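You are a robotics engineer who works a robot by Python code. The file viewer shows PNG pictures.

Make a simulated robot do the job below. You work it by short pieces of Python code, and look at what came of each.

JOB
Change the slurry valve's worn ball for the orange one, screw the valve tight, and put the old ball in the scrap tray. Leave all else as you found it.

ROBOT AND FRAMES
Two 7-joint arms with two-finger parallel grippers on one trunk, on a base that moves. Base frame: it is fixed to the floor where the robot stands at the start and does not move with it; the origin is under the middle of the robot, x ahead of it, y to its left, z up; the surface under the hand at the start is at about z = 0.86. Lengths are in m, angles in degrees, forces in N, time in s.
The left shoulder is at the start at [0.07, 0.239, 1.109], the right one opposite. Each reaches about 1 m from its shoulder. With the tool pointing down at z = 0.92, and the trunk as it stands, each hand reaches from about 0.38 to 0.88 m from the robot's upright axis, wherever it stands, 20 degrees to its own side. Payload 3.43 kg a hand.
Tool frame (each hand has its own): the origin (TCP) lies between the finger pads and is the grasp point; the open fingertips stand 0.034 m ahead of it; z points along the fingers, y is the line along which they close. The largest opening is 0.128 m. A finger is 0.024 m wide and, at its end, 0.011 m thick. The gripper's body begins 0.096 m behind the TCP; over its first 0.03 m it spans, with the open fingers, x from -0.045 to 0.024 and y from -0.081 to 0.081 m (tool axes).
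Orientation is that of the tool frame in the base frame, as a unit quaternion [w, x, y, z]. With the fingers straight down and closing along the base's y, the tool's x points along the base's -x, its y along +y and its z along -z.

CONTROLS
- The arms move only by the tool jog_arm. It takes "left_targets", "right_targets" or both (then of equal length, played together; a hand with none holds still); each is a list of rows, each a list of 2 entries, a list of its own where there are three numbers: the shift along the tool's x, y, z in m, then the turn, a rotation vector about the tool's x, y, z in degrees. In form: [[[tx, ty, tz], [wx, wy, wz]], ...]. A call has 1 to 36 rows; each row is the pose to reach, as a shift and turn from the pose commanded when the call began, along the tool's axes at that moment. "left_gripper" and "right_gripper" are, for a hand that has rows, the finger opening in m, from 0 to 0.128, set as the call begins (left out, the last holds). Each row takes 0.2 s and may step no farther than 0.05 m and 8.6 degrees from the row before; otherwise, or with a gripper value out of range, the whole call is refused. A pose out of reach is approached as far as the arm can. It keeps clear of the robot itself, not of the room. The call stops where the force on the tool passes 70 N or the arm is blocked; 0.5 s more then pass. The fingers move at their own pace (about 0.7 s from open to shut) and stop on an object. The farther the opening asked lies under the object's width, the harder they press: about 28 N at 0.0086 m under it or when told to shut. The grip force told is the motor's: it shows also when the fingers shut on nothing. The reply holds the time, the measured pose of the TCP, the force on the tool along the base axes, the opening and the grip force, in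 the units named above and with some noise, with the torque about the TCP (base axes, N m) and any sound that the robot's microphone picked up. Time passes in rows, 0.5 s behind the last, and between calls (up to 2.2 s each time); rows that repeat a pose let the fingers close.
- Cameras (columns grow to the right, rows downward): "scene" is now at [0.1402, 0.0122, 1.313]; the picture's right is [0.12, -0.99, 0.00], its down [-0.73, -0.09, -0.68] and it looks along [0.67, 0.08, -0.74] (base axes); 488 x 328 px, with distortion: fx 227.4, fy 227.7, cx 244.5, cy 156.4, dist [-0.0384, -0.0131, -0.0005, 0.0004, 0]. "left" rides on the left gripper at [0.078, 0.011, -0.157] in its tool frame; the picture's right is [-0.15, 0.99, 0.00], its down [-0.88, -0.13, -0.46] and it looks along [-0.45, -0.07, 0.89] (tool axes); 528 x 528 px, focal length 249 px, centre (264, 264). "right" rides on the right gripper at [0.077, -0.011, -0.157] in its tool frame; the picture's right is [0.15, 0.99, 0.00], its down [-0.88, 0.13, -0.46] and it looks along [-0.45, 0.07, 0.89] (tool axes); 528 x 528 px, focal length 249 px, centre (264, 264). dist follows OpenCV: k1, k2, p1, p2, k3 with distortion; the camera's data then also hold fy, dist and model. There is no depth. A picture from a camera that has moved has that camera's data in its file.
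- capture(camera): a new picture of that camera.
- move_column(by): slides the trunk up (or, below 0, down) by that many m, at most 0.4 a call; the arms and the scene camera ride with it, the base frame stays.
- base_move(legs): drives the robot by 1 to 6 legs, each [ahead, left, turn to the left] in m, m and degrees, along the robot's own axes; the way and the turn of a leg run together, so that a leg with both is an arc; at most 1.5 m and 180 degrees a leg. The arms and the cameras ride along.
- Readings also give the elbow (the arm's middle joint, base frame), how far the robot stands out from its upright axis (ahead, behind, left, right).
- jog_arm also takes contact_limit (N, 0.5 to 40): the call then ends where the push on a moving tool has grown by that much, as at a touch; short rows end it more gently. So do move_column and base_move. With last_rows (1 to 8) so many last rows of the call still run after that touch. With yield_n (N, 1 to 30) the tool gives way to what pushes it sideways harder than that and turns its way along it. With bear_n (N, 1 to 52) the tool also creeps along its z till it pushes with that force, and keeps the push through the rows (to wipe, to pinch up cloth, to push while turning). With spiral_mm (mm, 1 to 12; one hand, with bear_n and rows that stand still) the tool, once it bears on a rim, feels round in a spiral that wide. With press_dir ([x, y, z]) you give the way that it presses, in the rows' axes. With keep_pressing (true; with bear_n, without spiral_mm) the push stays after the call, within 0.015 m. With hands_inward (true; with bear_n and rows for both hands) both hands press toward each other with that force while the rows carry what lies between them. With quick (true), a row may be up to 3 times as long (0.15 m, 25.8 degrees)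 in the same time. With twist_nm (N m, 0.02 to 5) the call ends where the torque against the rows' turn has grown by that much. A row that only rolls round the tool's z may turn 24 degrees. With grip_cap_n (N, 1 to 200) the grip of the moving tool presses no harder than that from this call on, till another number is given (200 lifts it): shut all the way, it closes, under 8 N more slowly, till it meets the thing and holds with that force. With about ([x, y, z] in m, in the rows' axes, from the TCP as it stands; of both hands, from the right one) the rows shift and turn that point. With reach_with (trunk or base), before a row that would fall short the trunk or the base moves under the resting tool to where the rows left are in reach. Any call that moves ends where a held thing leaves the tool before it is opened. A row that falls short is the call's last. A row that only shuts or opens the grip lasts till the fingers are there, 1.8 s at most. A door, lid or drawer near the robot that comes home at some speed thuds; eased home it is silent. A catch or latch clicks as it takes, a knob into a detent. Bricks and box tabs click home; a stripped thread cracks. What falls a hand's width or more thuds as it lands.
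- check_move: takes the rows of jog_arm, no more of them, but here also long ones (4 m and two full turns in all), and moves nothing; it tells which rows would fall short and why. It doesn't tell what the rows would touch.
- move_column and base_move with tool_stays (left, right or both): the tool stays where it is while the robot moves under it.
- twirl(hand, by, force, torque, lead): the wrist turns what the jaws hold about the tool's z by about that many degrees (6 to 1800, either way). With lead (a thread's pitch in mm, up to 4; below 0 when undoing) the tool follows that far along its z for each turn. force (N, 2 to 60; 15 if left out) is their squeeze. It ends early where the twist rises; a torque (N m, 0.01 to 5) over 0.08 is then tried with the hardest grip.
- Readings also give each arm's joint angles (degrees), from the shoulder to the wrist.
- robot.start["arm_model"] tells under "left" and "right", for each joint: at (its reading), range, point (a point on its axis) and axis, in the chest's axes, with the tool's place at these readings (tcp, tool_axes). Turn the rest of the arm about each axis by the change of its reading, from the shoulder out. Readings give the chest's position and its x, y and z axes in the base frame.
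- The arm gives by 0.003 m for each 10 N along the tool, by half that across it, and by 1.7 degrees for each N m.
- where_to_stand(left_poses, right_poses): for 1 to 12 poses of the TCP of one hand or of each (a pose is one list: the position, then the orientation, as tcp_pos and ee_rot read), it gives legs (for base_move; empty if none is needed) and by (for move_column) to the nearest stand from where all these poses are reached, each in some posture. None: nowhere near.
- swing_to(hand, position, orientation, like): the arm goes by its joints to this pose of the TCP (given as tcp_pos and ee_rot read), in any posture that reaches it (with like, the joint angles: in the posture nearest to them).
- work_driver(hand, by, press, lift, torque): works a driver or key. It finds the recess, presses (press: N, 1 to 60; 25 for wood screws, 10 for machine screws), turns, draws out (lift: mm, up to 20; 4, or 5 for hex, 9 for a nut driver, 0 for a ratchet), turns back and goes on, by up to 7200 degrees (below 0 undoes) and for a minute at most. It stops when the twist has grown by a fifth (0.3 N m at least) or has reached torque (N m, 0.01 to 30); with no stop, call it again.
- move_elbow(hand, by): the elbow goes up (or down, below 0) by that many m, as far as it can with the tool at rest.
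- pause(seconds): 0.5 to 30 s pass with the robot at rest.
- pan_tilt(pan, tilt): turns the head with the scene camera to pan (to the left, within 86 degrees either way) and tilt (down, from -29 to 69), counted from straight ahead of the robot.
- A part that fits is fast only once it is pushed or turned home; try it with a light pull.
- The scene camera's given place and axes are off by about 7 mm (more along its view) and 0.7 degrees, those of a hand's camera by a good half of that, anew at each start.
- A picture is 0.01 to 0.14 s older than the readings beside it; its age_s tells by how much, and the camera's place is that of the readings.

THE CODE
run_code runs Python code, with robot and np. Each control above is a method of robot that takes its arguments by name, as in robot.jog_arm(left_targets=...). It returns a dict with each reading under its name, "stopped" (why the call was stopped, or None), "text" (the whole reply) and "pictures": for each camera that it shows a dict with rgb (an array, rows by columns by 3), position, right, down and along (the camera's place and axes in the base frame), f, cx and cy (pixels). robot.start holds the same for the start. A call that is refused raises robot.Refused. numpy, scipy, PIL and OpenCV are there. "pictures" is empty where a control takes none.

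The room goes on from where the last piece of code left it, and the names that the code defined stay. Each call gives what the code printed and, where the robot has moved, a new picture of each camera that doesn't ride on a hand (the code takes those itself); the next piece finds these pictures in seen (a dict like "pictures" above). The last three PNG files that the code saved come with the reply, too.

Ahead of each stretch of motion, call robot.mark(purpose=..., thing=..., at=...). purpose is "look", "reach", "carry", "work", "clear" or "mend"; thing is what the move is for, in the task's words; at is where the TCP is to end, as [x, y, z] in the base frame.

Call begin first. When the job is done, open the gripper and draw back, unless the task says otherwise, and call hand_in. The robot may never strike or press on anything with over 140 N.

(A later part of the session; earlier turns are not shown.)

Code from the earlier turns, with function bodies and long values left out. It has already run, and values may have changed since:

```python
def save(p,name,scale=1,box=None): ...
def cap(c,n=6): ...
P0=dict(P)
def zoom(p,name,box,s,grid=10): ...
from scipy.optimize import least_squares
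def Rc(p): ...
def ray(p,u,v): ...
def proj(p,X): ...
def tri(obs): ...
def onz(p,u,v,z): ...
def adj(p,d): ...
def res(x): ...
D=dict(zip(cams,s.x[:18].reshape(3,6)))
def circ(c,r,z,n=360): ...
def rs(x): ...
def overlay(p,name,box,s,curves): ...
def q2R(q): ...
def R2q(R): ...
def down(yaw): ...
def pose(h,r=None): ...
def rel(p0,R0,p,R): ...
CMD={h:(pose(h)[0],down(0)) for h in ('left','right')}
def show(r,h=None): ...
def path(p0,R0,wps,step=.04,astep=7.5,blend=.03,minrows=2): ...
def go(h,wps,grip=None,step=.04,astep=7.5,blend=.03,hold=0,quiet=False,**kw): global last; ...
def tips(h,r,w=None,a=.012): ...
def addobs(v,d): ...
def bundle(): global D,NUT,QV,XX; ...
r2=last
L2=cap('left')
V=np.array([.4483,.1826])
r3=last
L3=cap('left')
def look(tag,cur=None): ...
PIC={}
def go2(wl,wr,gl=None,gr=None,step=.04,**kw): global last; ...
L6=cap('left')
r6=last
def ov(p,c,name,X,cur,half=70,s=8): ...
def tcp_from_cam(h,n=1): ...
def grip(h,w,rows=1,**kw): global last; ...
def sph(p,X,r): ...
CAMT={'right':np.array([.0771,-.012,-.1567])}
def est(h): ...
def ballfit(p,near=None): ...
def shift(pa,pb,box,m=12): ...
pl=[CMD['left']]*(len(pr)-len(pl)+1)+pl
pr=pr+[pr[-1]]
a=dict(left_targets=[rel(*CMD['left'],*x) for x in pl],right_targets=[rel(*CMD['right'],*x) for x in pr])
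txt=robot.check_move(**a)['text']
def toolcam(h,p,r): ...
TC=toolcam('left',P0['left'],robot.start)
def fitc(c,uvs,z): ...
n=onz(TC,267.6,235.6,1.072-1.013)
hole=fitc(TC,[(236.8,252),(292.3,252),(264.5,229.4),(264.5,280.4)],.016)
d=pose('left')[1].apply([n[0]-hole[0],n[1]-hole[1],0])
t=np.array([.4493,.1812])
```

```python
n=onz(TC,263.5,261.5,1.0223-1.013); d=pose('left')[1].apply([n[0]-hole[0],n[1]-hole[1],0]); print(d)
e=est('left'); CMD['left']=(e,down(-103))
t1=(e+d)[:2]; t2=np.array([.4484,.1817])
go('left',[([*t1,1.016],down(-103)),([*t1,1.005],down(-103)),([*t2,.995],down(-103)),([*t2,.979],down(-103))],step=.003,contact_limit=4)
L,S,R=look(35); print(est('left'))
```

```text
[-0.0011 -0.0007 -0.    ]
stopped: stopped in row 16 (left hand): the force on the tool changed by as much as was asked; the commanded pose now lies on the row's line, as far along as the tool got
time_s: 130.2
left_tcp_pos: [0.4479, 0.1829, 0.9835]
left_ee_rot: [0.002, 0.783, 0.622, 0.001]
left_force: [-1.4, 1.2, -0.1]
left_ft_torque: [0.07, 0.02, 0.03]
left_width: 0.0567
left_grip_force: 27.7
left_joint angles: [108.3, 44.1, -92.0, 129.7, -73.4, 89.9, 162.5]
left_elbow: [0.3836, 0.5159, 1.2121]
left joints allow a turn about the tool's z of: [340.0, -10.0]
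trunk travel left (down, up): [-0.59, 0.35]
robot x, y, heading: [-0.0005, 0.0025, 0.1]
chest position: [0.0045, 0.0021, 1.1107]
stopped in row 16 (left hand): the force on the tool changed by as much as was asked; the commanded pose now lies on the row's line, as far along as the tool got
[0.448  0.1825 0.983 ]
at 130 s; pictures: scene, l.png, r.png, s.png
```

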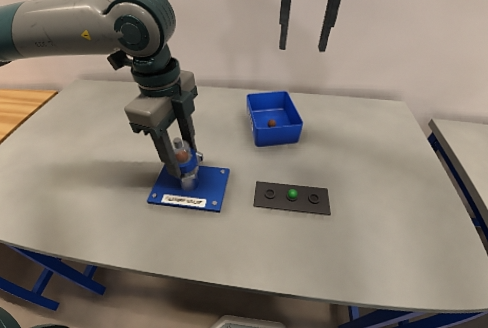

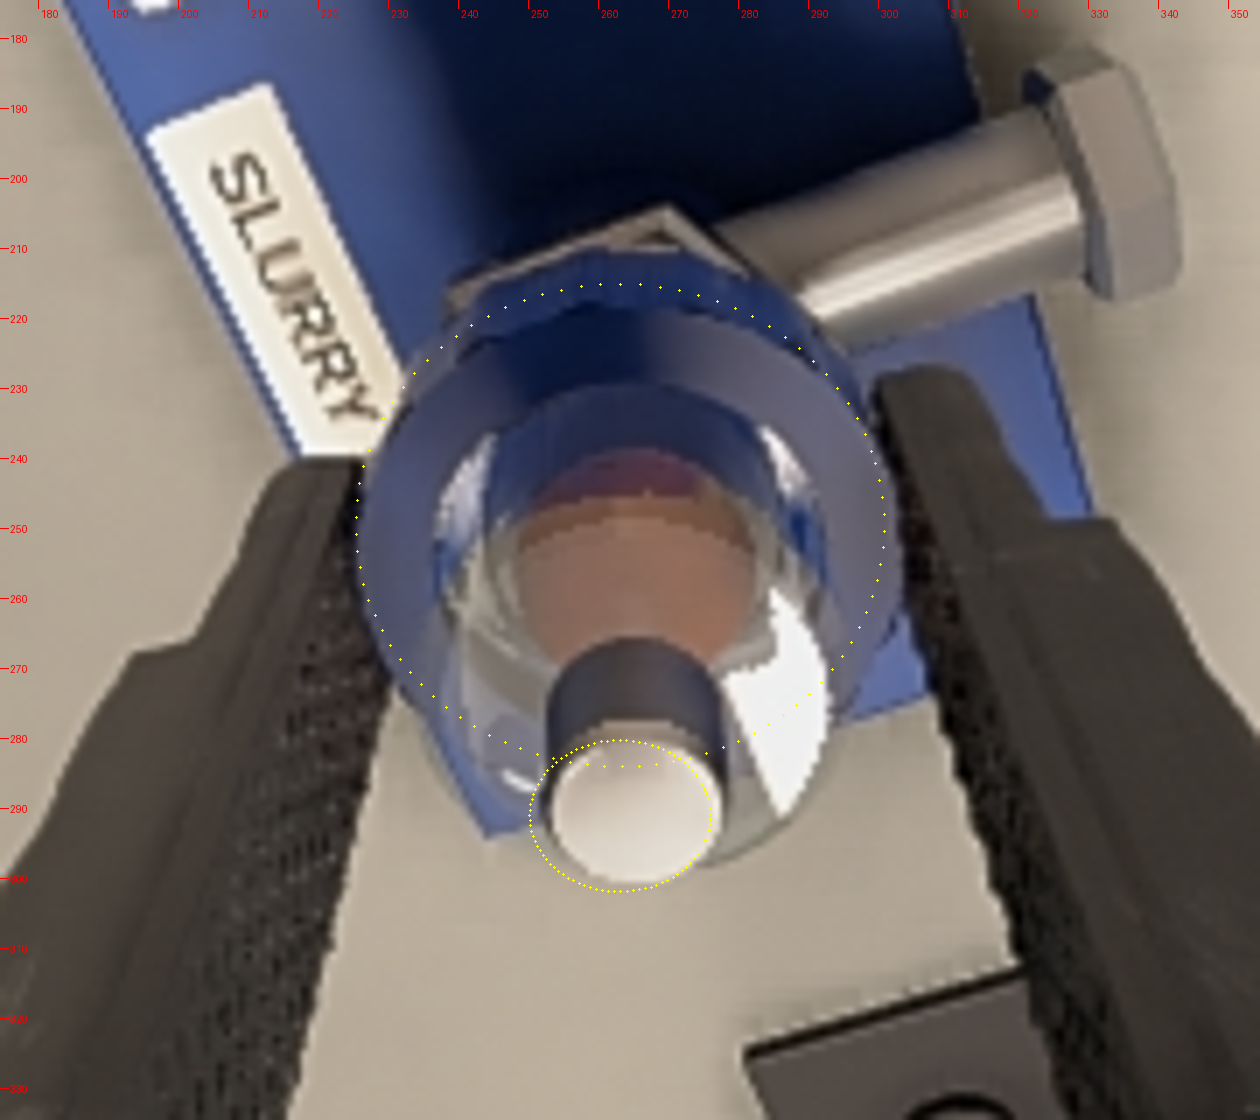

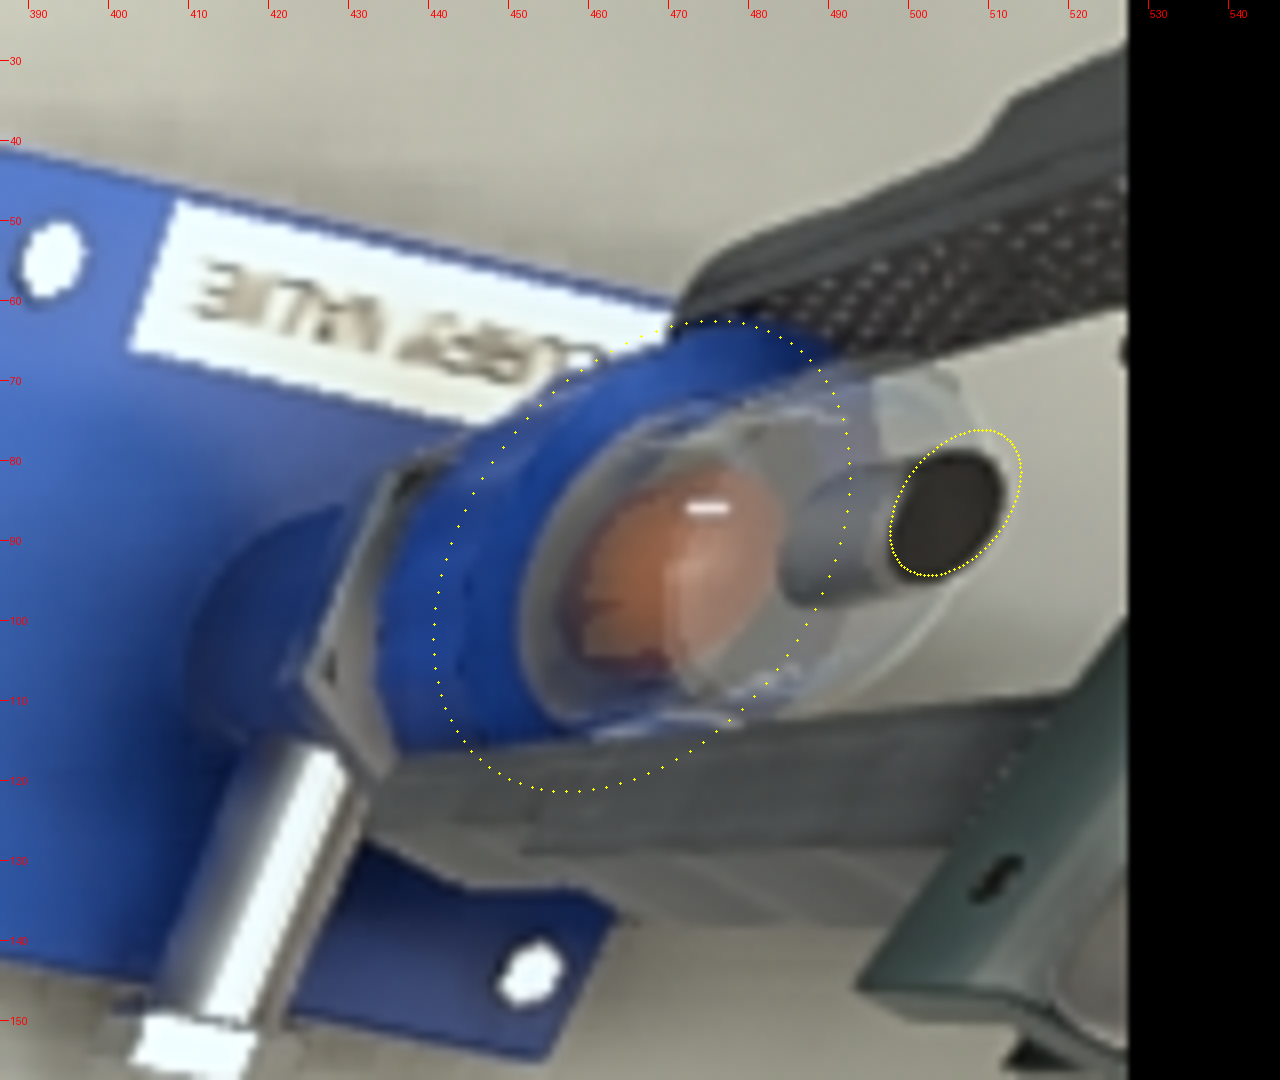

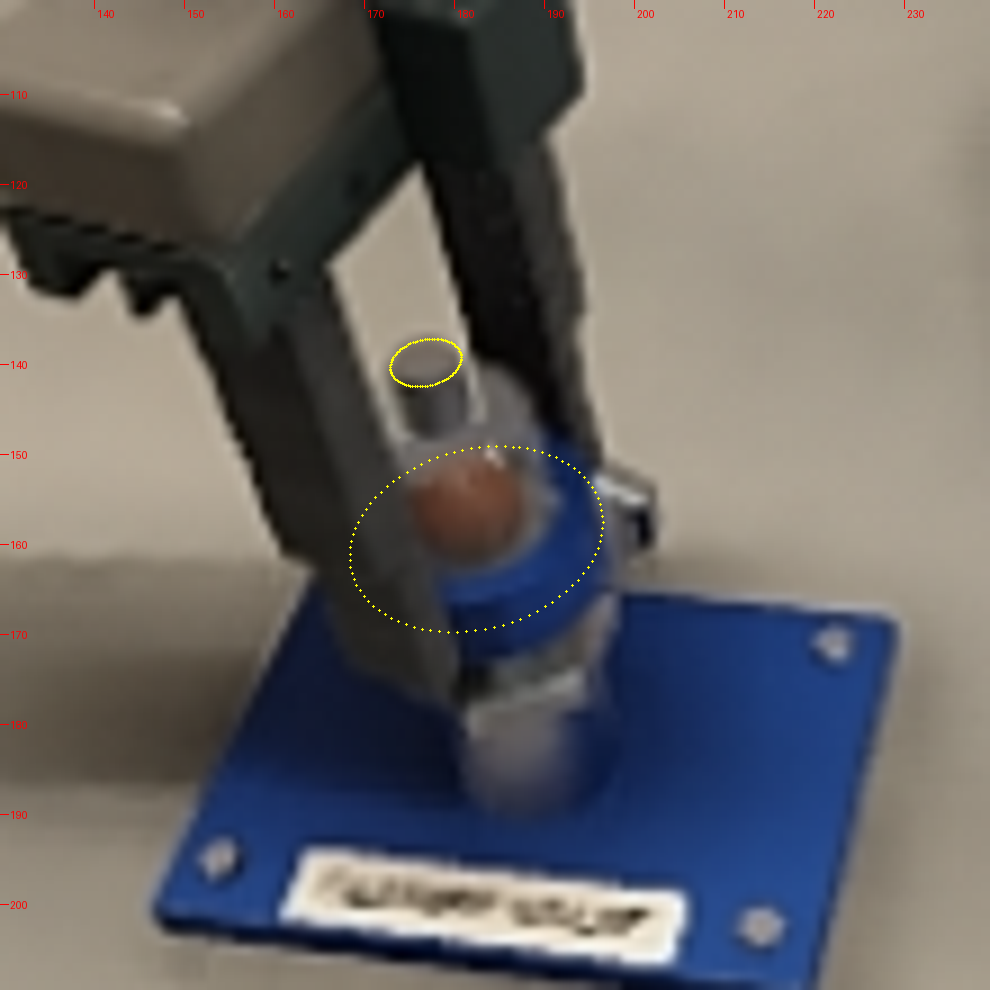

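```python
robot.mark(purpose='work',thing="slurry valve's nut",at=[*V,.9735])
rows=[[[0,0,0],[0,0,a]] for a in np.linspace(0,300,19)[1:]]
last=robot.jog_arm(left_targets=rows,bear_n=5,twist_nm=.6); show(last,'left')
L,S,R=look(36); print(est('left'))
```

```text
stopped: None
time_s: 134.5
left_tcp_pos: [0.4484, 0.1817, 0.9803]
left_ee_rot: [0.0, 0.365, 0.931, 0.001]
left_force: [-4.0, 3.4, 3.4]
left_ft_torque: [0.05, -0.1, 0.05]
left_width: 0.0567
left_grip_force: 27.4
left_joint angles: [83.7, 39.7, -61.6, 129.6, -78.0, 112.0, -131.8]
left_elbow: [0.4158, 0.4929, 1.0885]
left joints allow a turn about the tool's z of: [40.0, -310.0]
trunk travel left (down, up): [-0.59, 0.35]
robot x, y, heading: [-0.0005, 0.0025, 0.1]
chest position: [0.0035, 0.0008, 1.1095]
[0.4491 0.1816 0.9805]
at 135 s; pictures: scene, l.png, r.png, s.png
```

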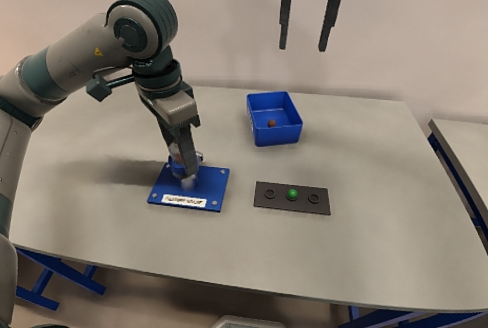

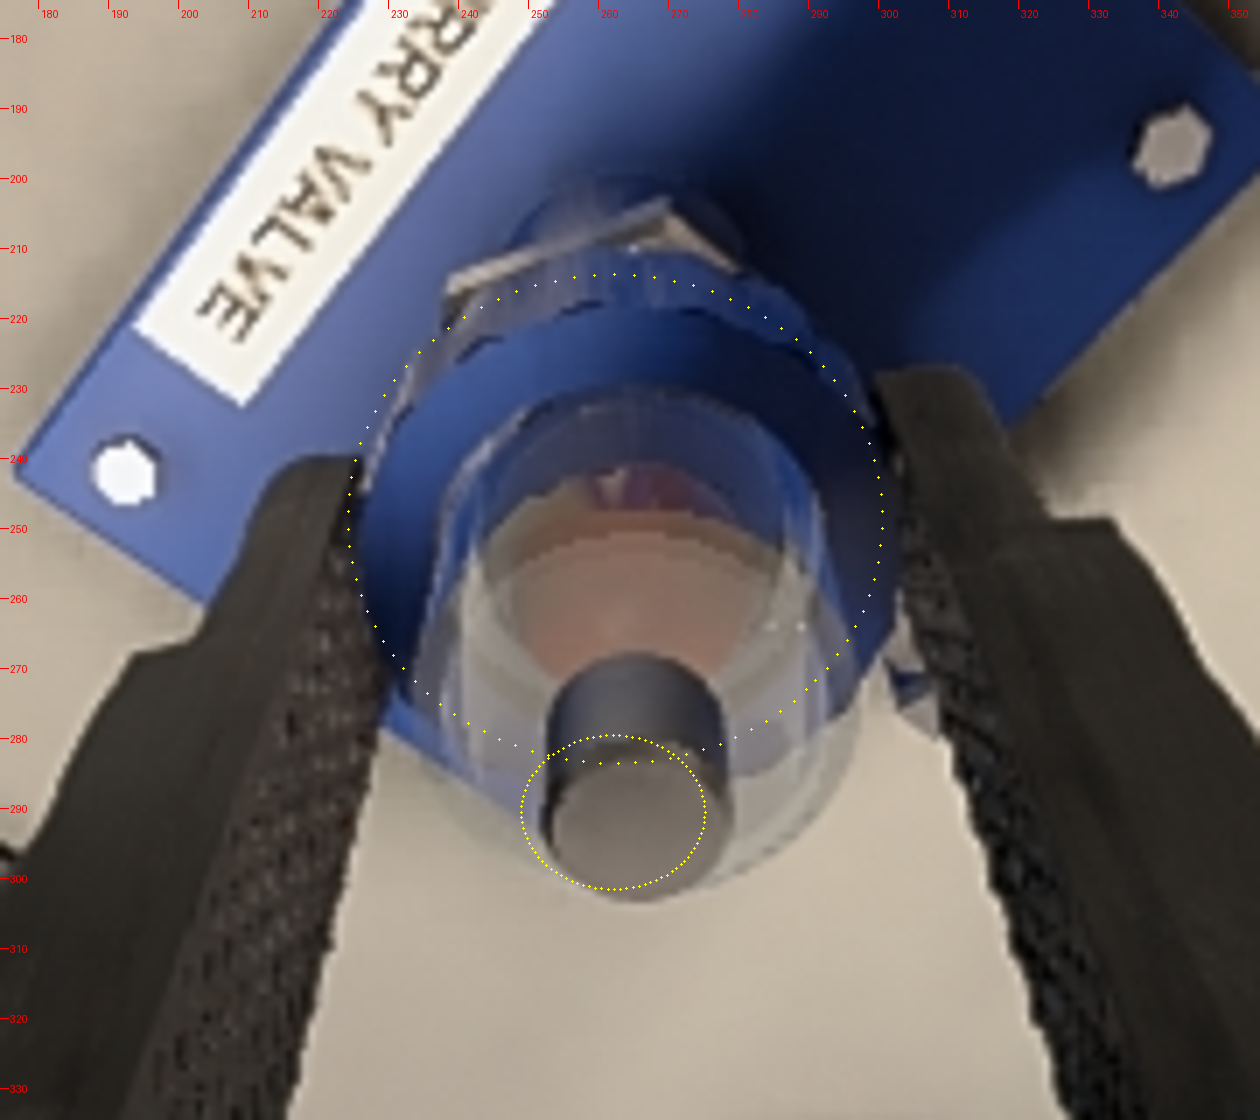

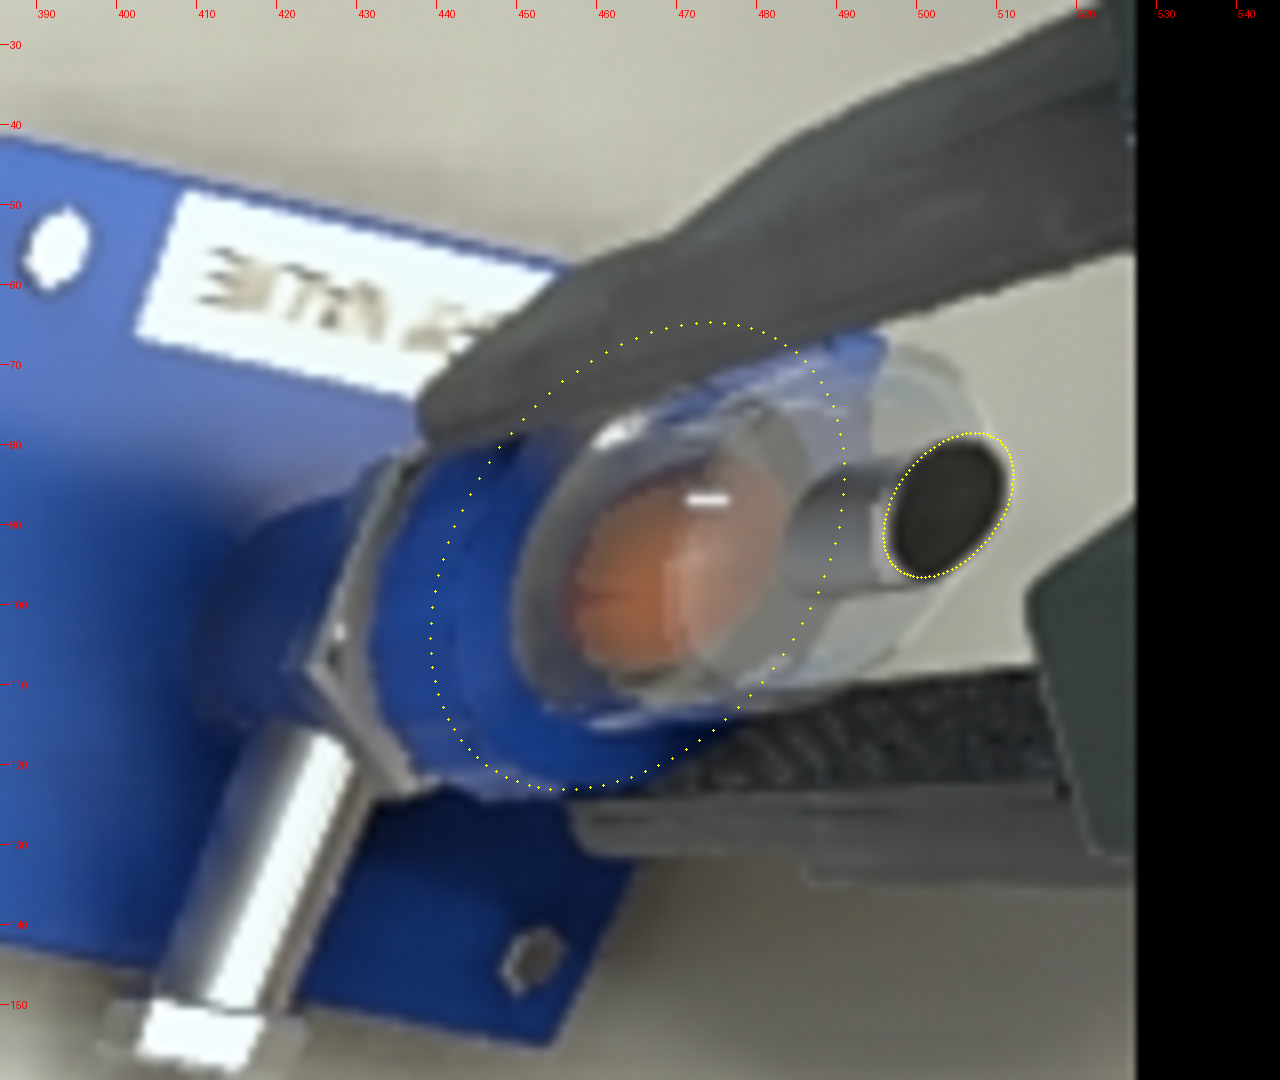

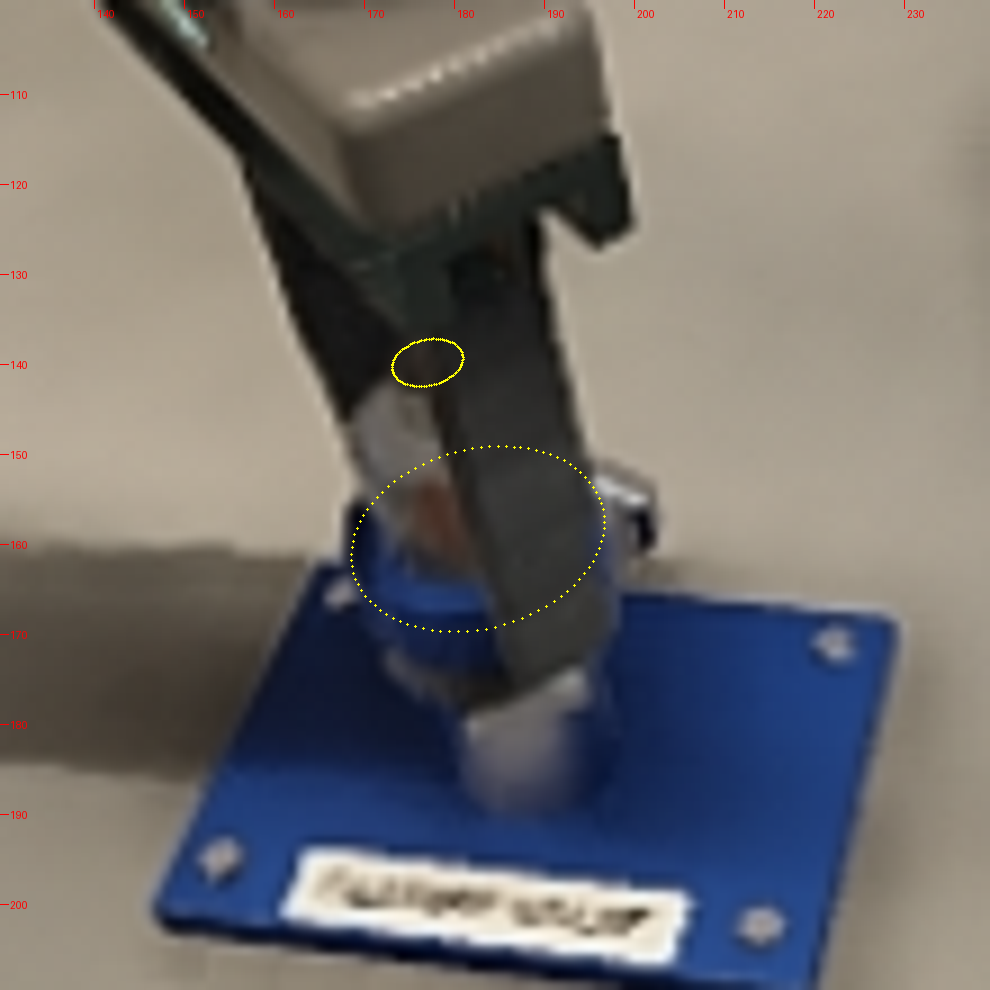

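```python
AX=np.array([.4482,.1824])
def windback(ang,z):
    global last
    grip_q(.072)
    e=est('left'); R=pose('left')[1]; d=R.inv().apply(np.array([*AX,z])-e)
    n=int(np.ceil(ang/22)); rows=[[(d*min(1,(i+1)/3)).tolist(),[0,0,-ang*(i+1)/n]] for i in range(n)]
    last=robot.jog_arm(left_targets=rows); brief('back')
def grip_q(w):
    global last
    last=robot.jog_arm(left_targets=[[[0,0,0],[0,0,0]]],left_gripper=w); brief('grip')
def brief(t):
    print(t,last['stopped'],est('left'),last['left_ee_rot'],'F',last['left_force'],'T',last['left_ft_torque'],'w',last['left_width'],'j',last['left_joint angles'][4:],[l for l in last['text'].split('\n') if 'sound' in l or 'heard' in l])
def stroke(ang,tw=.5,per=18):
    global last
    n=int(np.ceil(ang/per)); rows=[[[0,0,.003*ang/360*(i+1)/n],[0,0,ang*(i+1)/n]] for i in range(n)]
    last=robot.jog_arm(left_targets=rows,twist_nm=tw); brief('turn')
z=.9812
for k,(b,a) in enumerate([(300,315),(315,315)]):
    windback(b,z)
    if last['stopped']: break
    grip_q(0.0)
    if not .055<last['left_width']<.059: break
    stroke(a); z-=.003*a/360
    if last['stopped']: break
L,S,R=look(37)
```

```text
grip None [0.4496 0.181  0.9807] [0.0, 0.366, 0.931, 0.001] F [0.0, 0.6, 0.0] T [-0.01, 0.01, -0.01] w 0.0718 j [-77.9, 111.9, -131.8] []
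back None [0.4487 0.1816 0.9798] [-0.001, 0.783, 0.623, -0.001] F [0.6, 0.2, -0.5] T [0.01, -0.02, -0.01] w 0.0718 j [-72.7, 85.9, 161.0] []
grip None [0.4486 0.1816 0.9799] [-0.001, 0.783, 0.623, 0.0] F [-1.1, 0.9, 0.5] T [0.04, -0.07, -0.03] w 0.0564 j [-72.7, 86.0, 161.1] []
turn None [0.4484 0.1818 0.9773] [0.0, 0.484, 0.875, 0.0] F [-1.9, 0.6, -0.4] T [0.01, -0.02, 0.03] w 0.0564 j [-76.6, 101.0, -149.5] []
grip None [0.449  0.1818 0.9772] [0.0, 0.485, 0.875, -0.001] F [-0.3, 0.1, 0.1] T [0.0, -0.01, 0.03] w 0.0713 j [-76.5, 101.0, -149.6] []
back None [0.4466 0.1831 0.9794] [0.001, 0.783, 0.622, -0.001] F [0.3, -0.8, -0.2] T [0.0, -0.01, -0.02] w 0.0713 j [-72.1, 82.4, 160.2] []
grip None [0.4483 0.1829 0.978 ] [0.002, 0.782, 0.623, 0.001] F [6.5, -1.7, 0.9] T [0.08, -0.02, -0.02] w 0.0585 j [-72.3, 82.4, 160.5] []
turn None [0.4489 0.183  0.9767] [0.003, 0.482, 0.876, 0.0] F [2.7, -0.9, -0.2] T [0.0, -0.17, 0.04] w 0.0585 j [-76.8, 100.6, -149.1] []
at 154 s; pictures: scene, l.png, r.png, s.png
```

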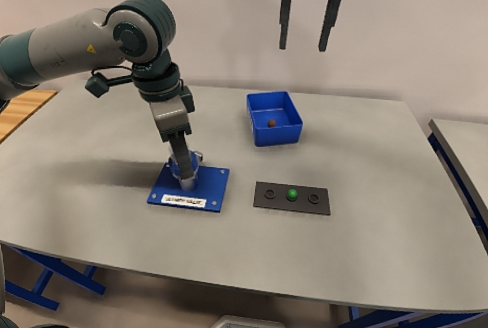

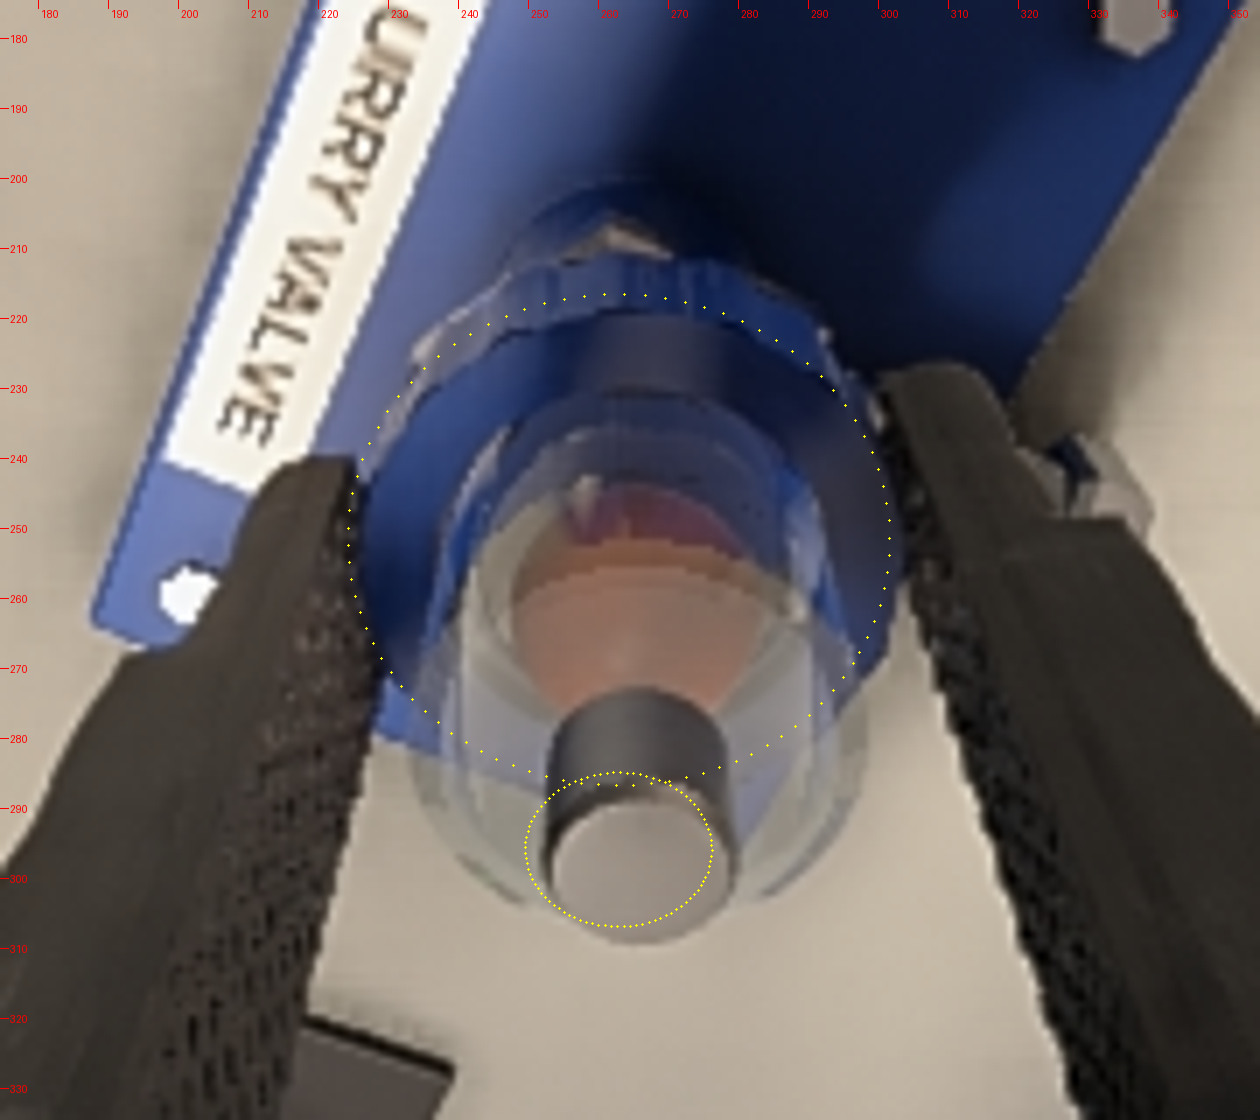

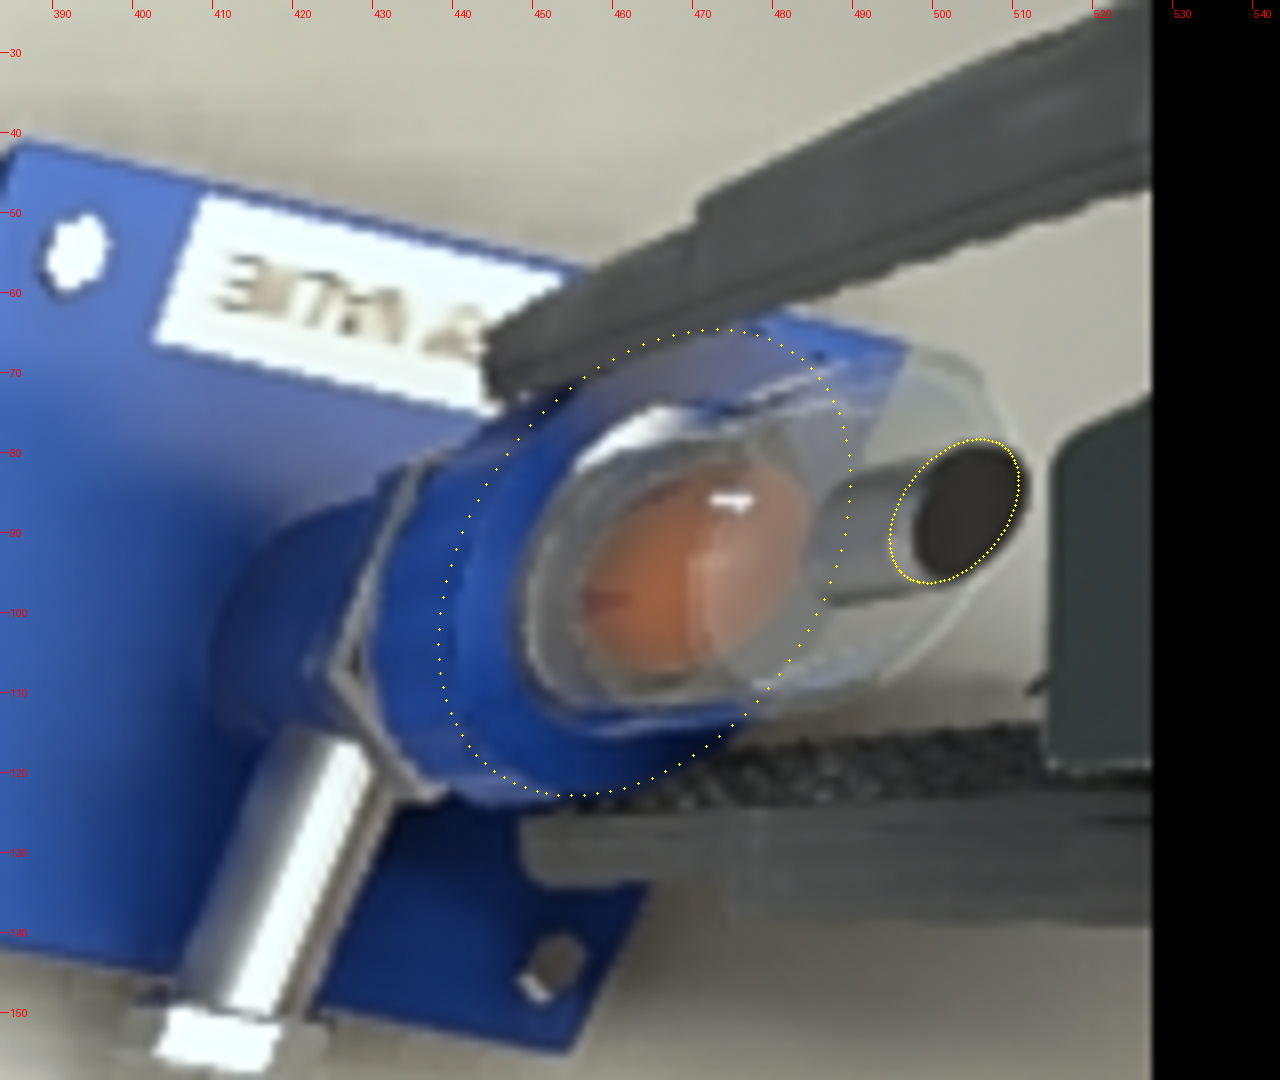

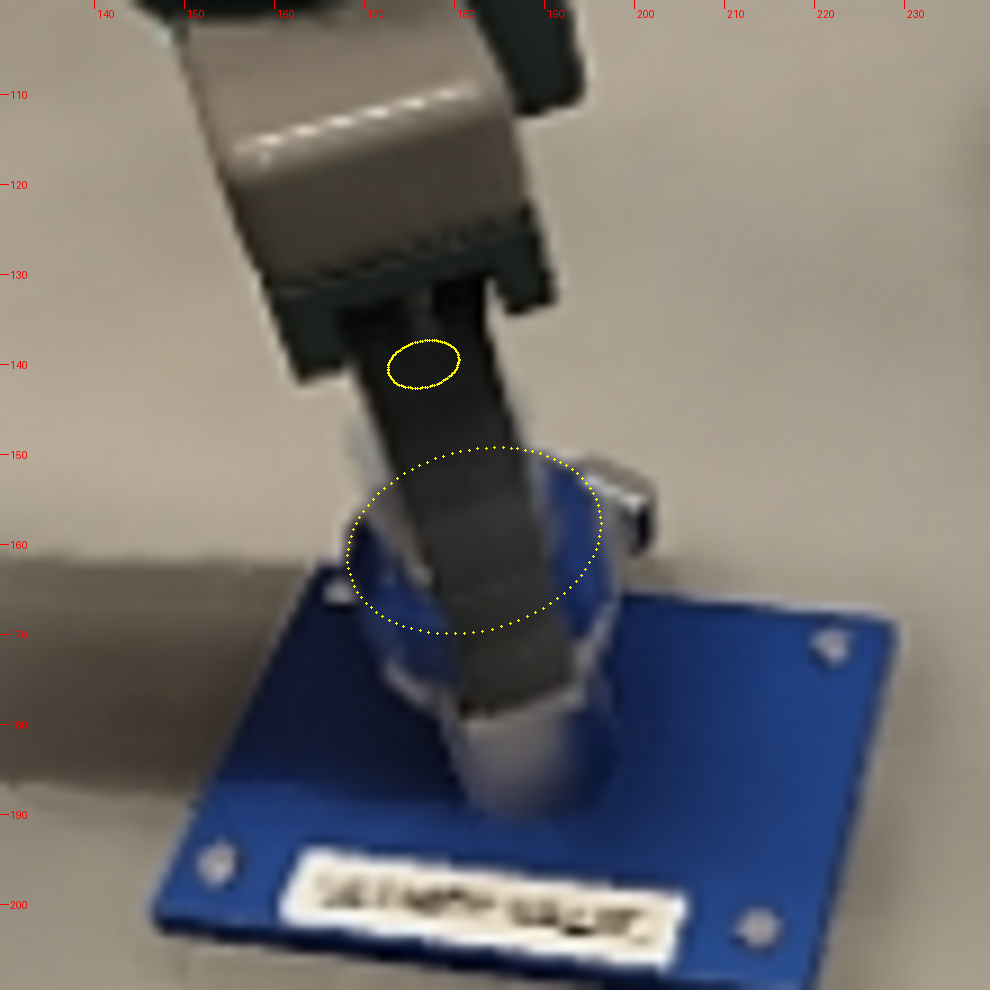

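```python
AX=np.array([.4484,.1823])
windback(315,.976)
if not last['stopped']:
    grip_q(0.0)
    stroke(315,tw=.4,per=9)
show(last,'left')
L,S,R=look(38)
```

```text
grip None [0.4467 0.1824 0.9763] [0.0, 0.485, 0.875, 0.002] F [0.6, -0.4, -0.3] T [-0.03, 0.0, 0.0] w 0.0726 j [-76.6, 100.8, -149.4] []
back None [0.4485 0.1826 0.9767] [0.0, 0.781, 0.624, 0.003] F [0.0, 0.0, -0.4] T [-0.02, -0.01, 0.02] w 0.0726 j [-72.5, 82.8, 160.6] []
grip None [0.4481 0.1828 0.9767] [-0.001, 0.781, 0.625, 0.002] F [-2.1, 1.2, 1.3] T [-0.2, 0.04, -0.02] w 0.0571 j [-72.4, 82.9, 160.6] []
turn stopped in row 23 (left hand): the torque grew by the amount asked; the commanded pose is now the measured one [0.4488 0.1824 0.9751] [-0.001, -0.573, 0.82, -0.001] F [0.7, 1.2, 0.2] T [-0.01, 0.0, -1.05] w 0.0572 j [-75.5, 94.4, -23.3] []
stopped: stopped in row 23 (left hand): the torque grew by the amount asked; the commanded pose is now the measured one
time_s: 164.6
left_tcp_pos: [0.448, 0.1827, 0.9751]
left_ee_rot: [-0.001, -0.573, 0.82, -0.001]
left_force: [0.7, 1.2, 0.2]
left_ft_torque: [-0.01, 0.0, -1.05]
left_width: 0.0572
left_grip_force: 27.5
left_joint angles: [101.4, 44.2, -85.0, 130.0, -75.5, 94.4, -23.3]
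left_elbow: [0.3939, 0.5163, 1.1774]
left joints allow a turn about the tool's z of: [150.0, -200.0]
trunk travel left (down, up): [-0.59, 0.35]
robot x, y, heading: [-0.0005, 0.0026, 0.1]
chest position: [0.0046, 0.0023, 1.1096]
stopped in row 23 (left hand): the torque grew by the amount asked; the commanded pose is now the measured one
at 165 s; pictures: scene, l.png, r.png, s.png
```

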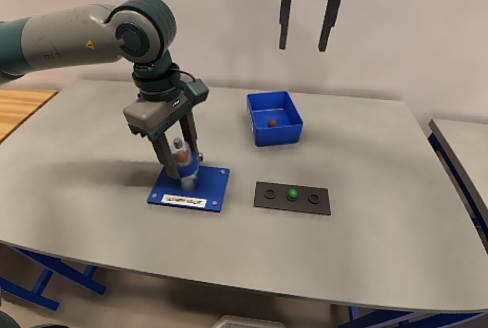

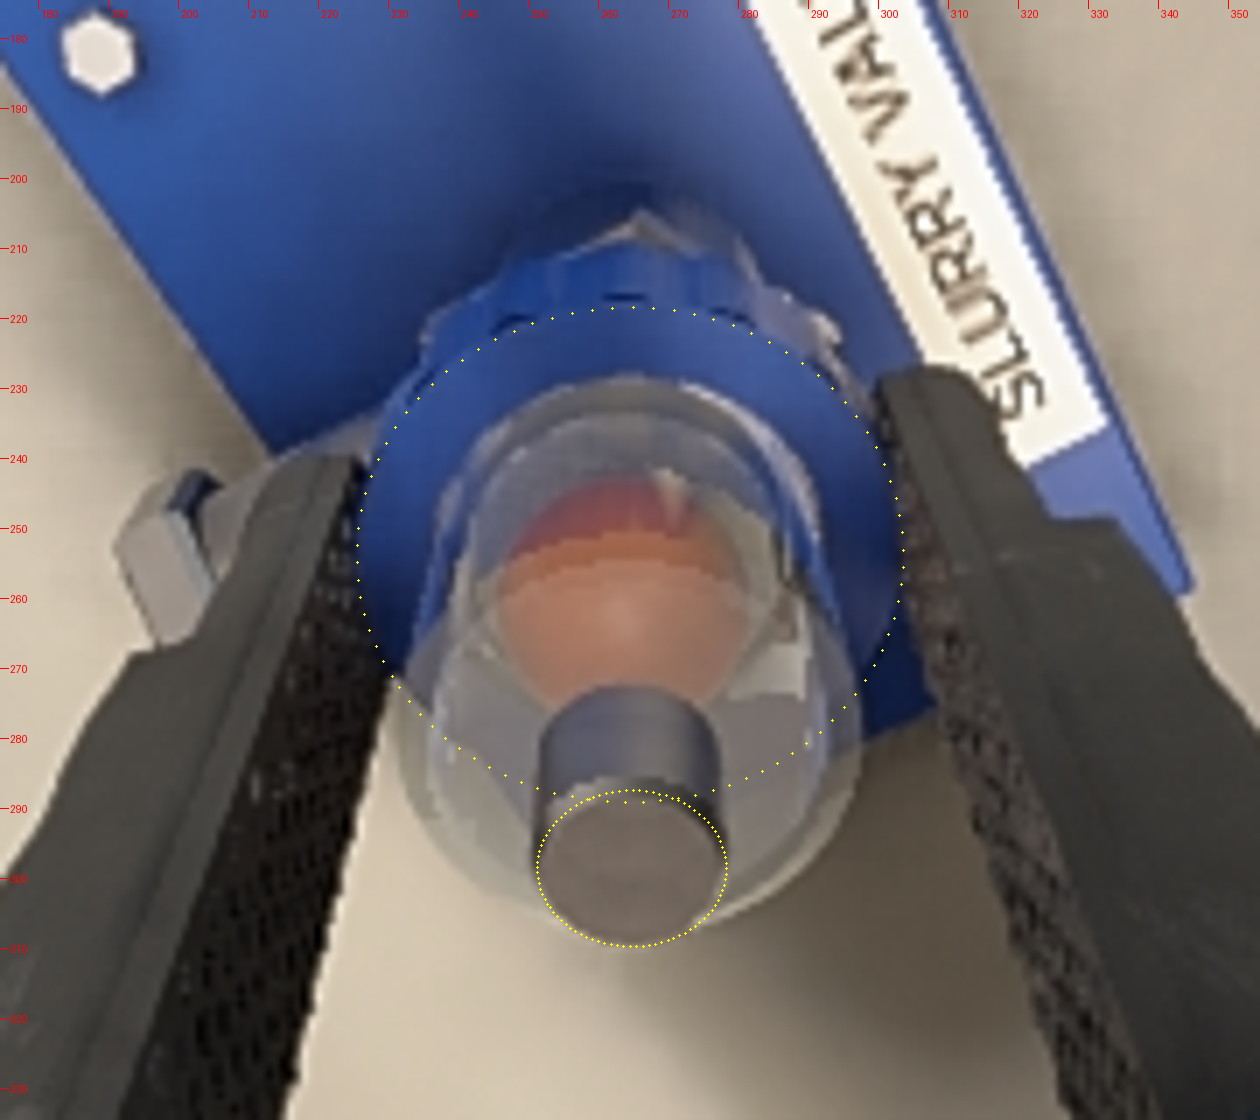

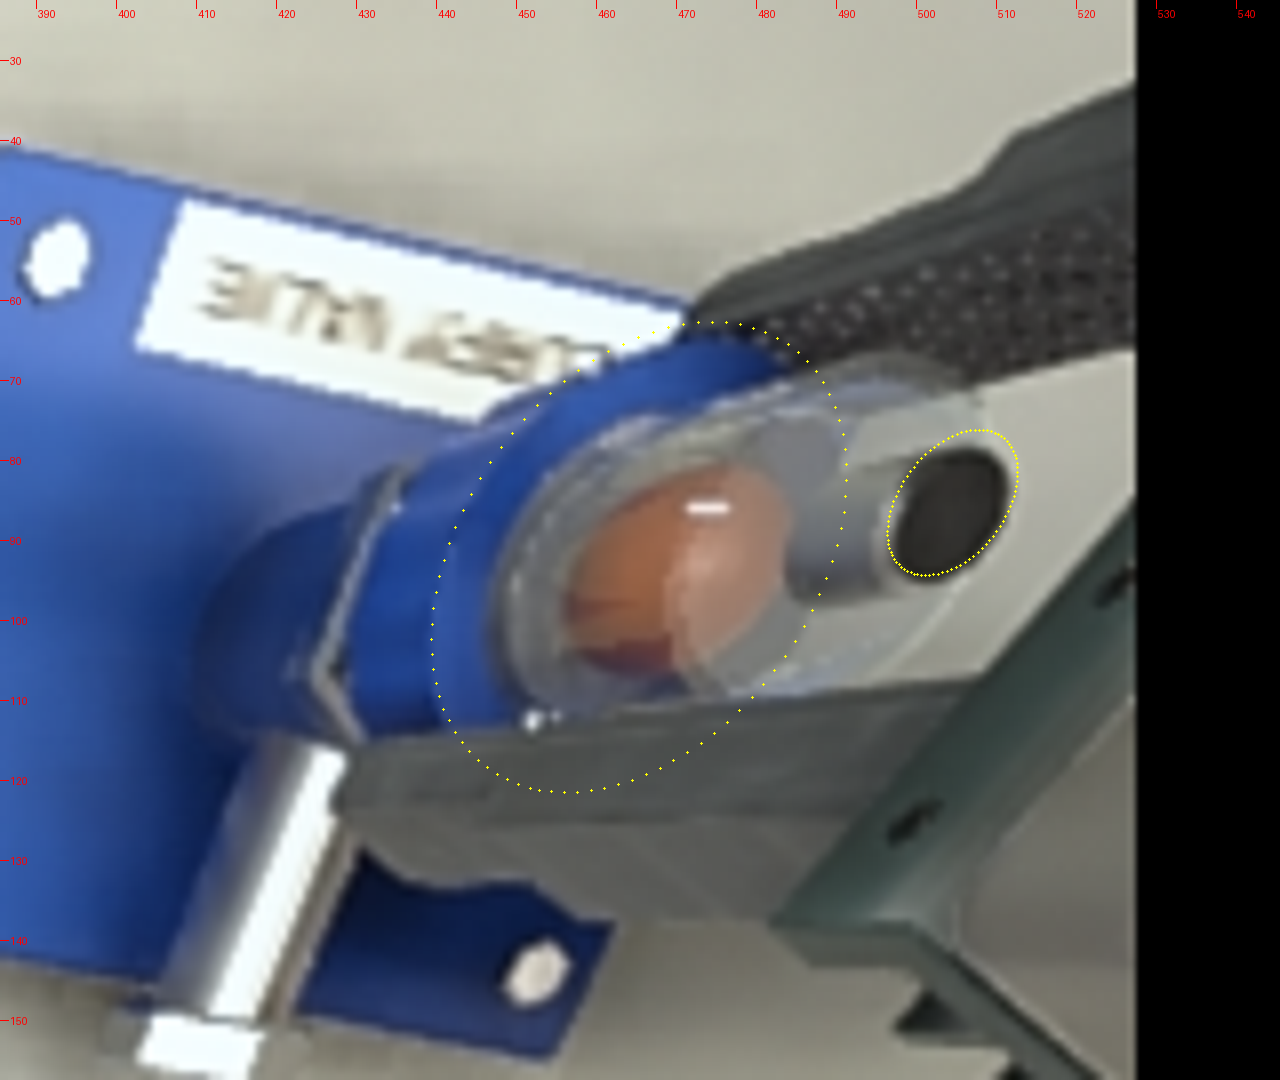

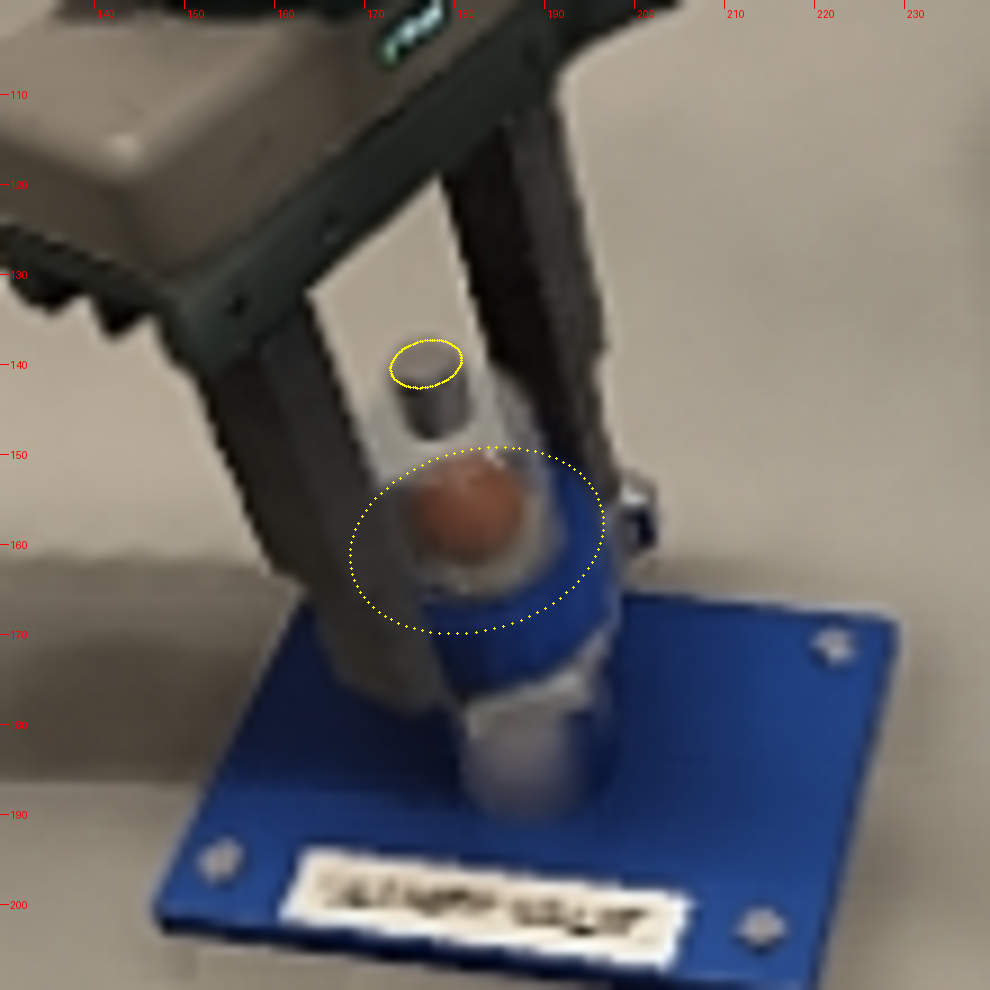

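```python
def yaw(): 
    x=pose('left')[1].apply([-1,0,0]); return np.degrees(np.arctan2(x[1],x[0]))
print(yaw())
last=robot.jog_arm(left_targets=[[[0,0,0],[0,0,a]] for a in np.arange(1,8,1.)],twist_nm=2.4); brief('snug'); print(yaw())
L,S,R=look(39)
```

```text
69.89015815286025
snug None [0.4488 0.1823 0.9749] [-0.003, -0.556, 0.831, -0.001] F [-0.3, -0.5, -0.3] T [0.03, 0.0, 1.04] w 0.0568 j [-75.4, 93.9, -25.9] []
67.57114853619471
at 166 s; pictures: scene, l.png, r.png, s.png
```

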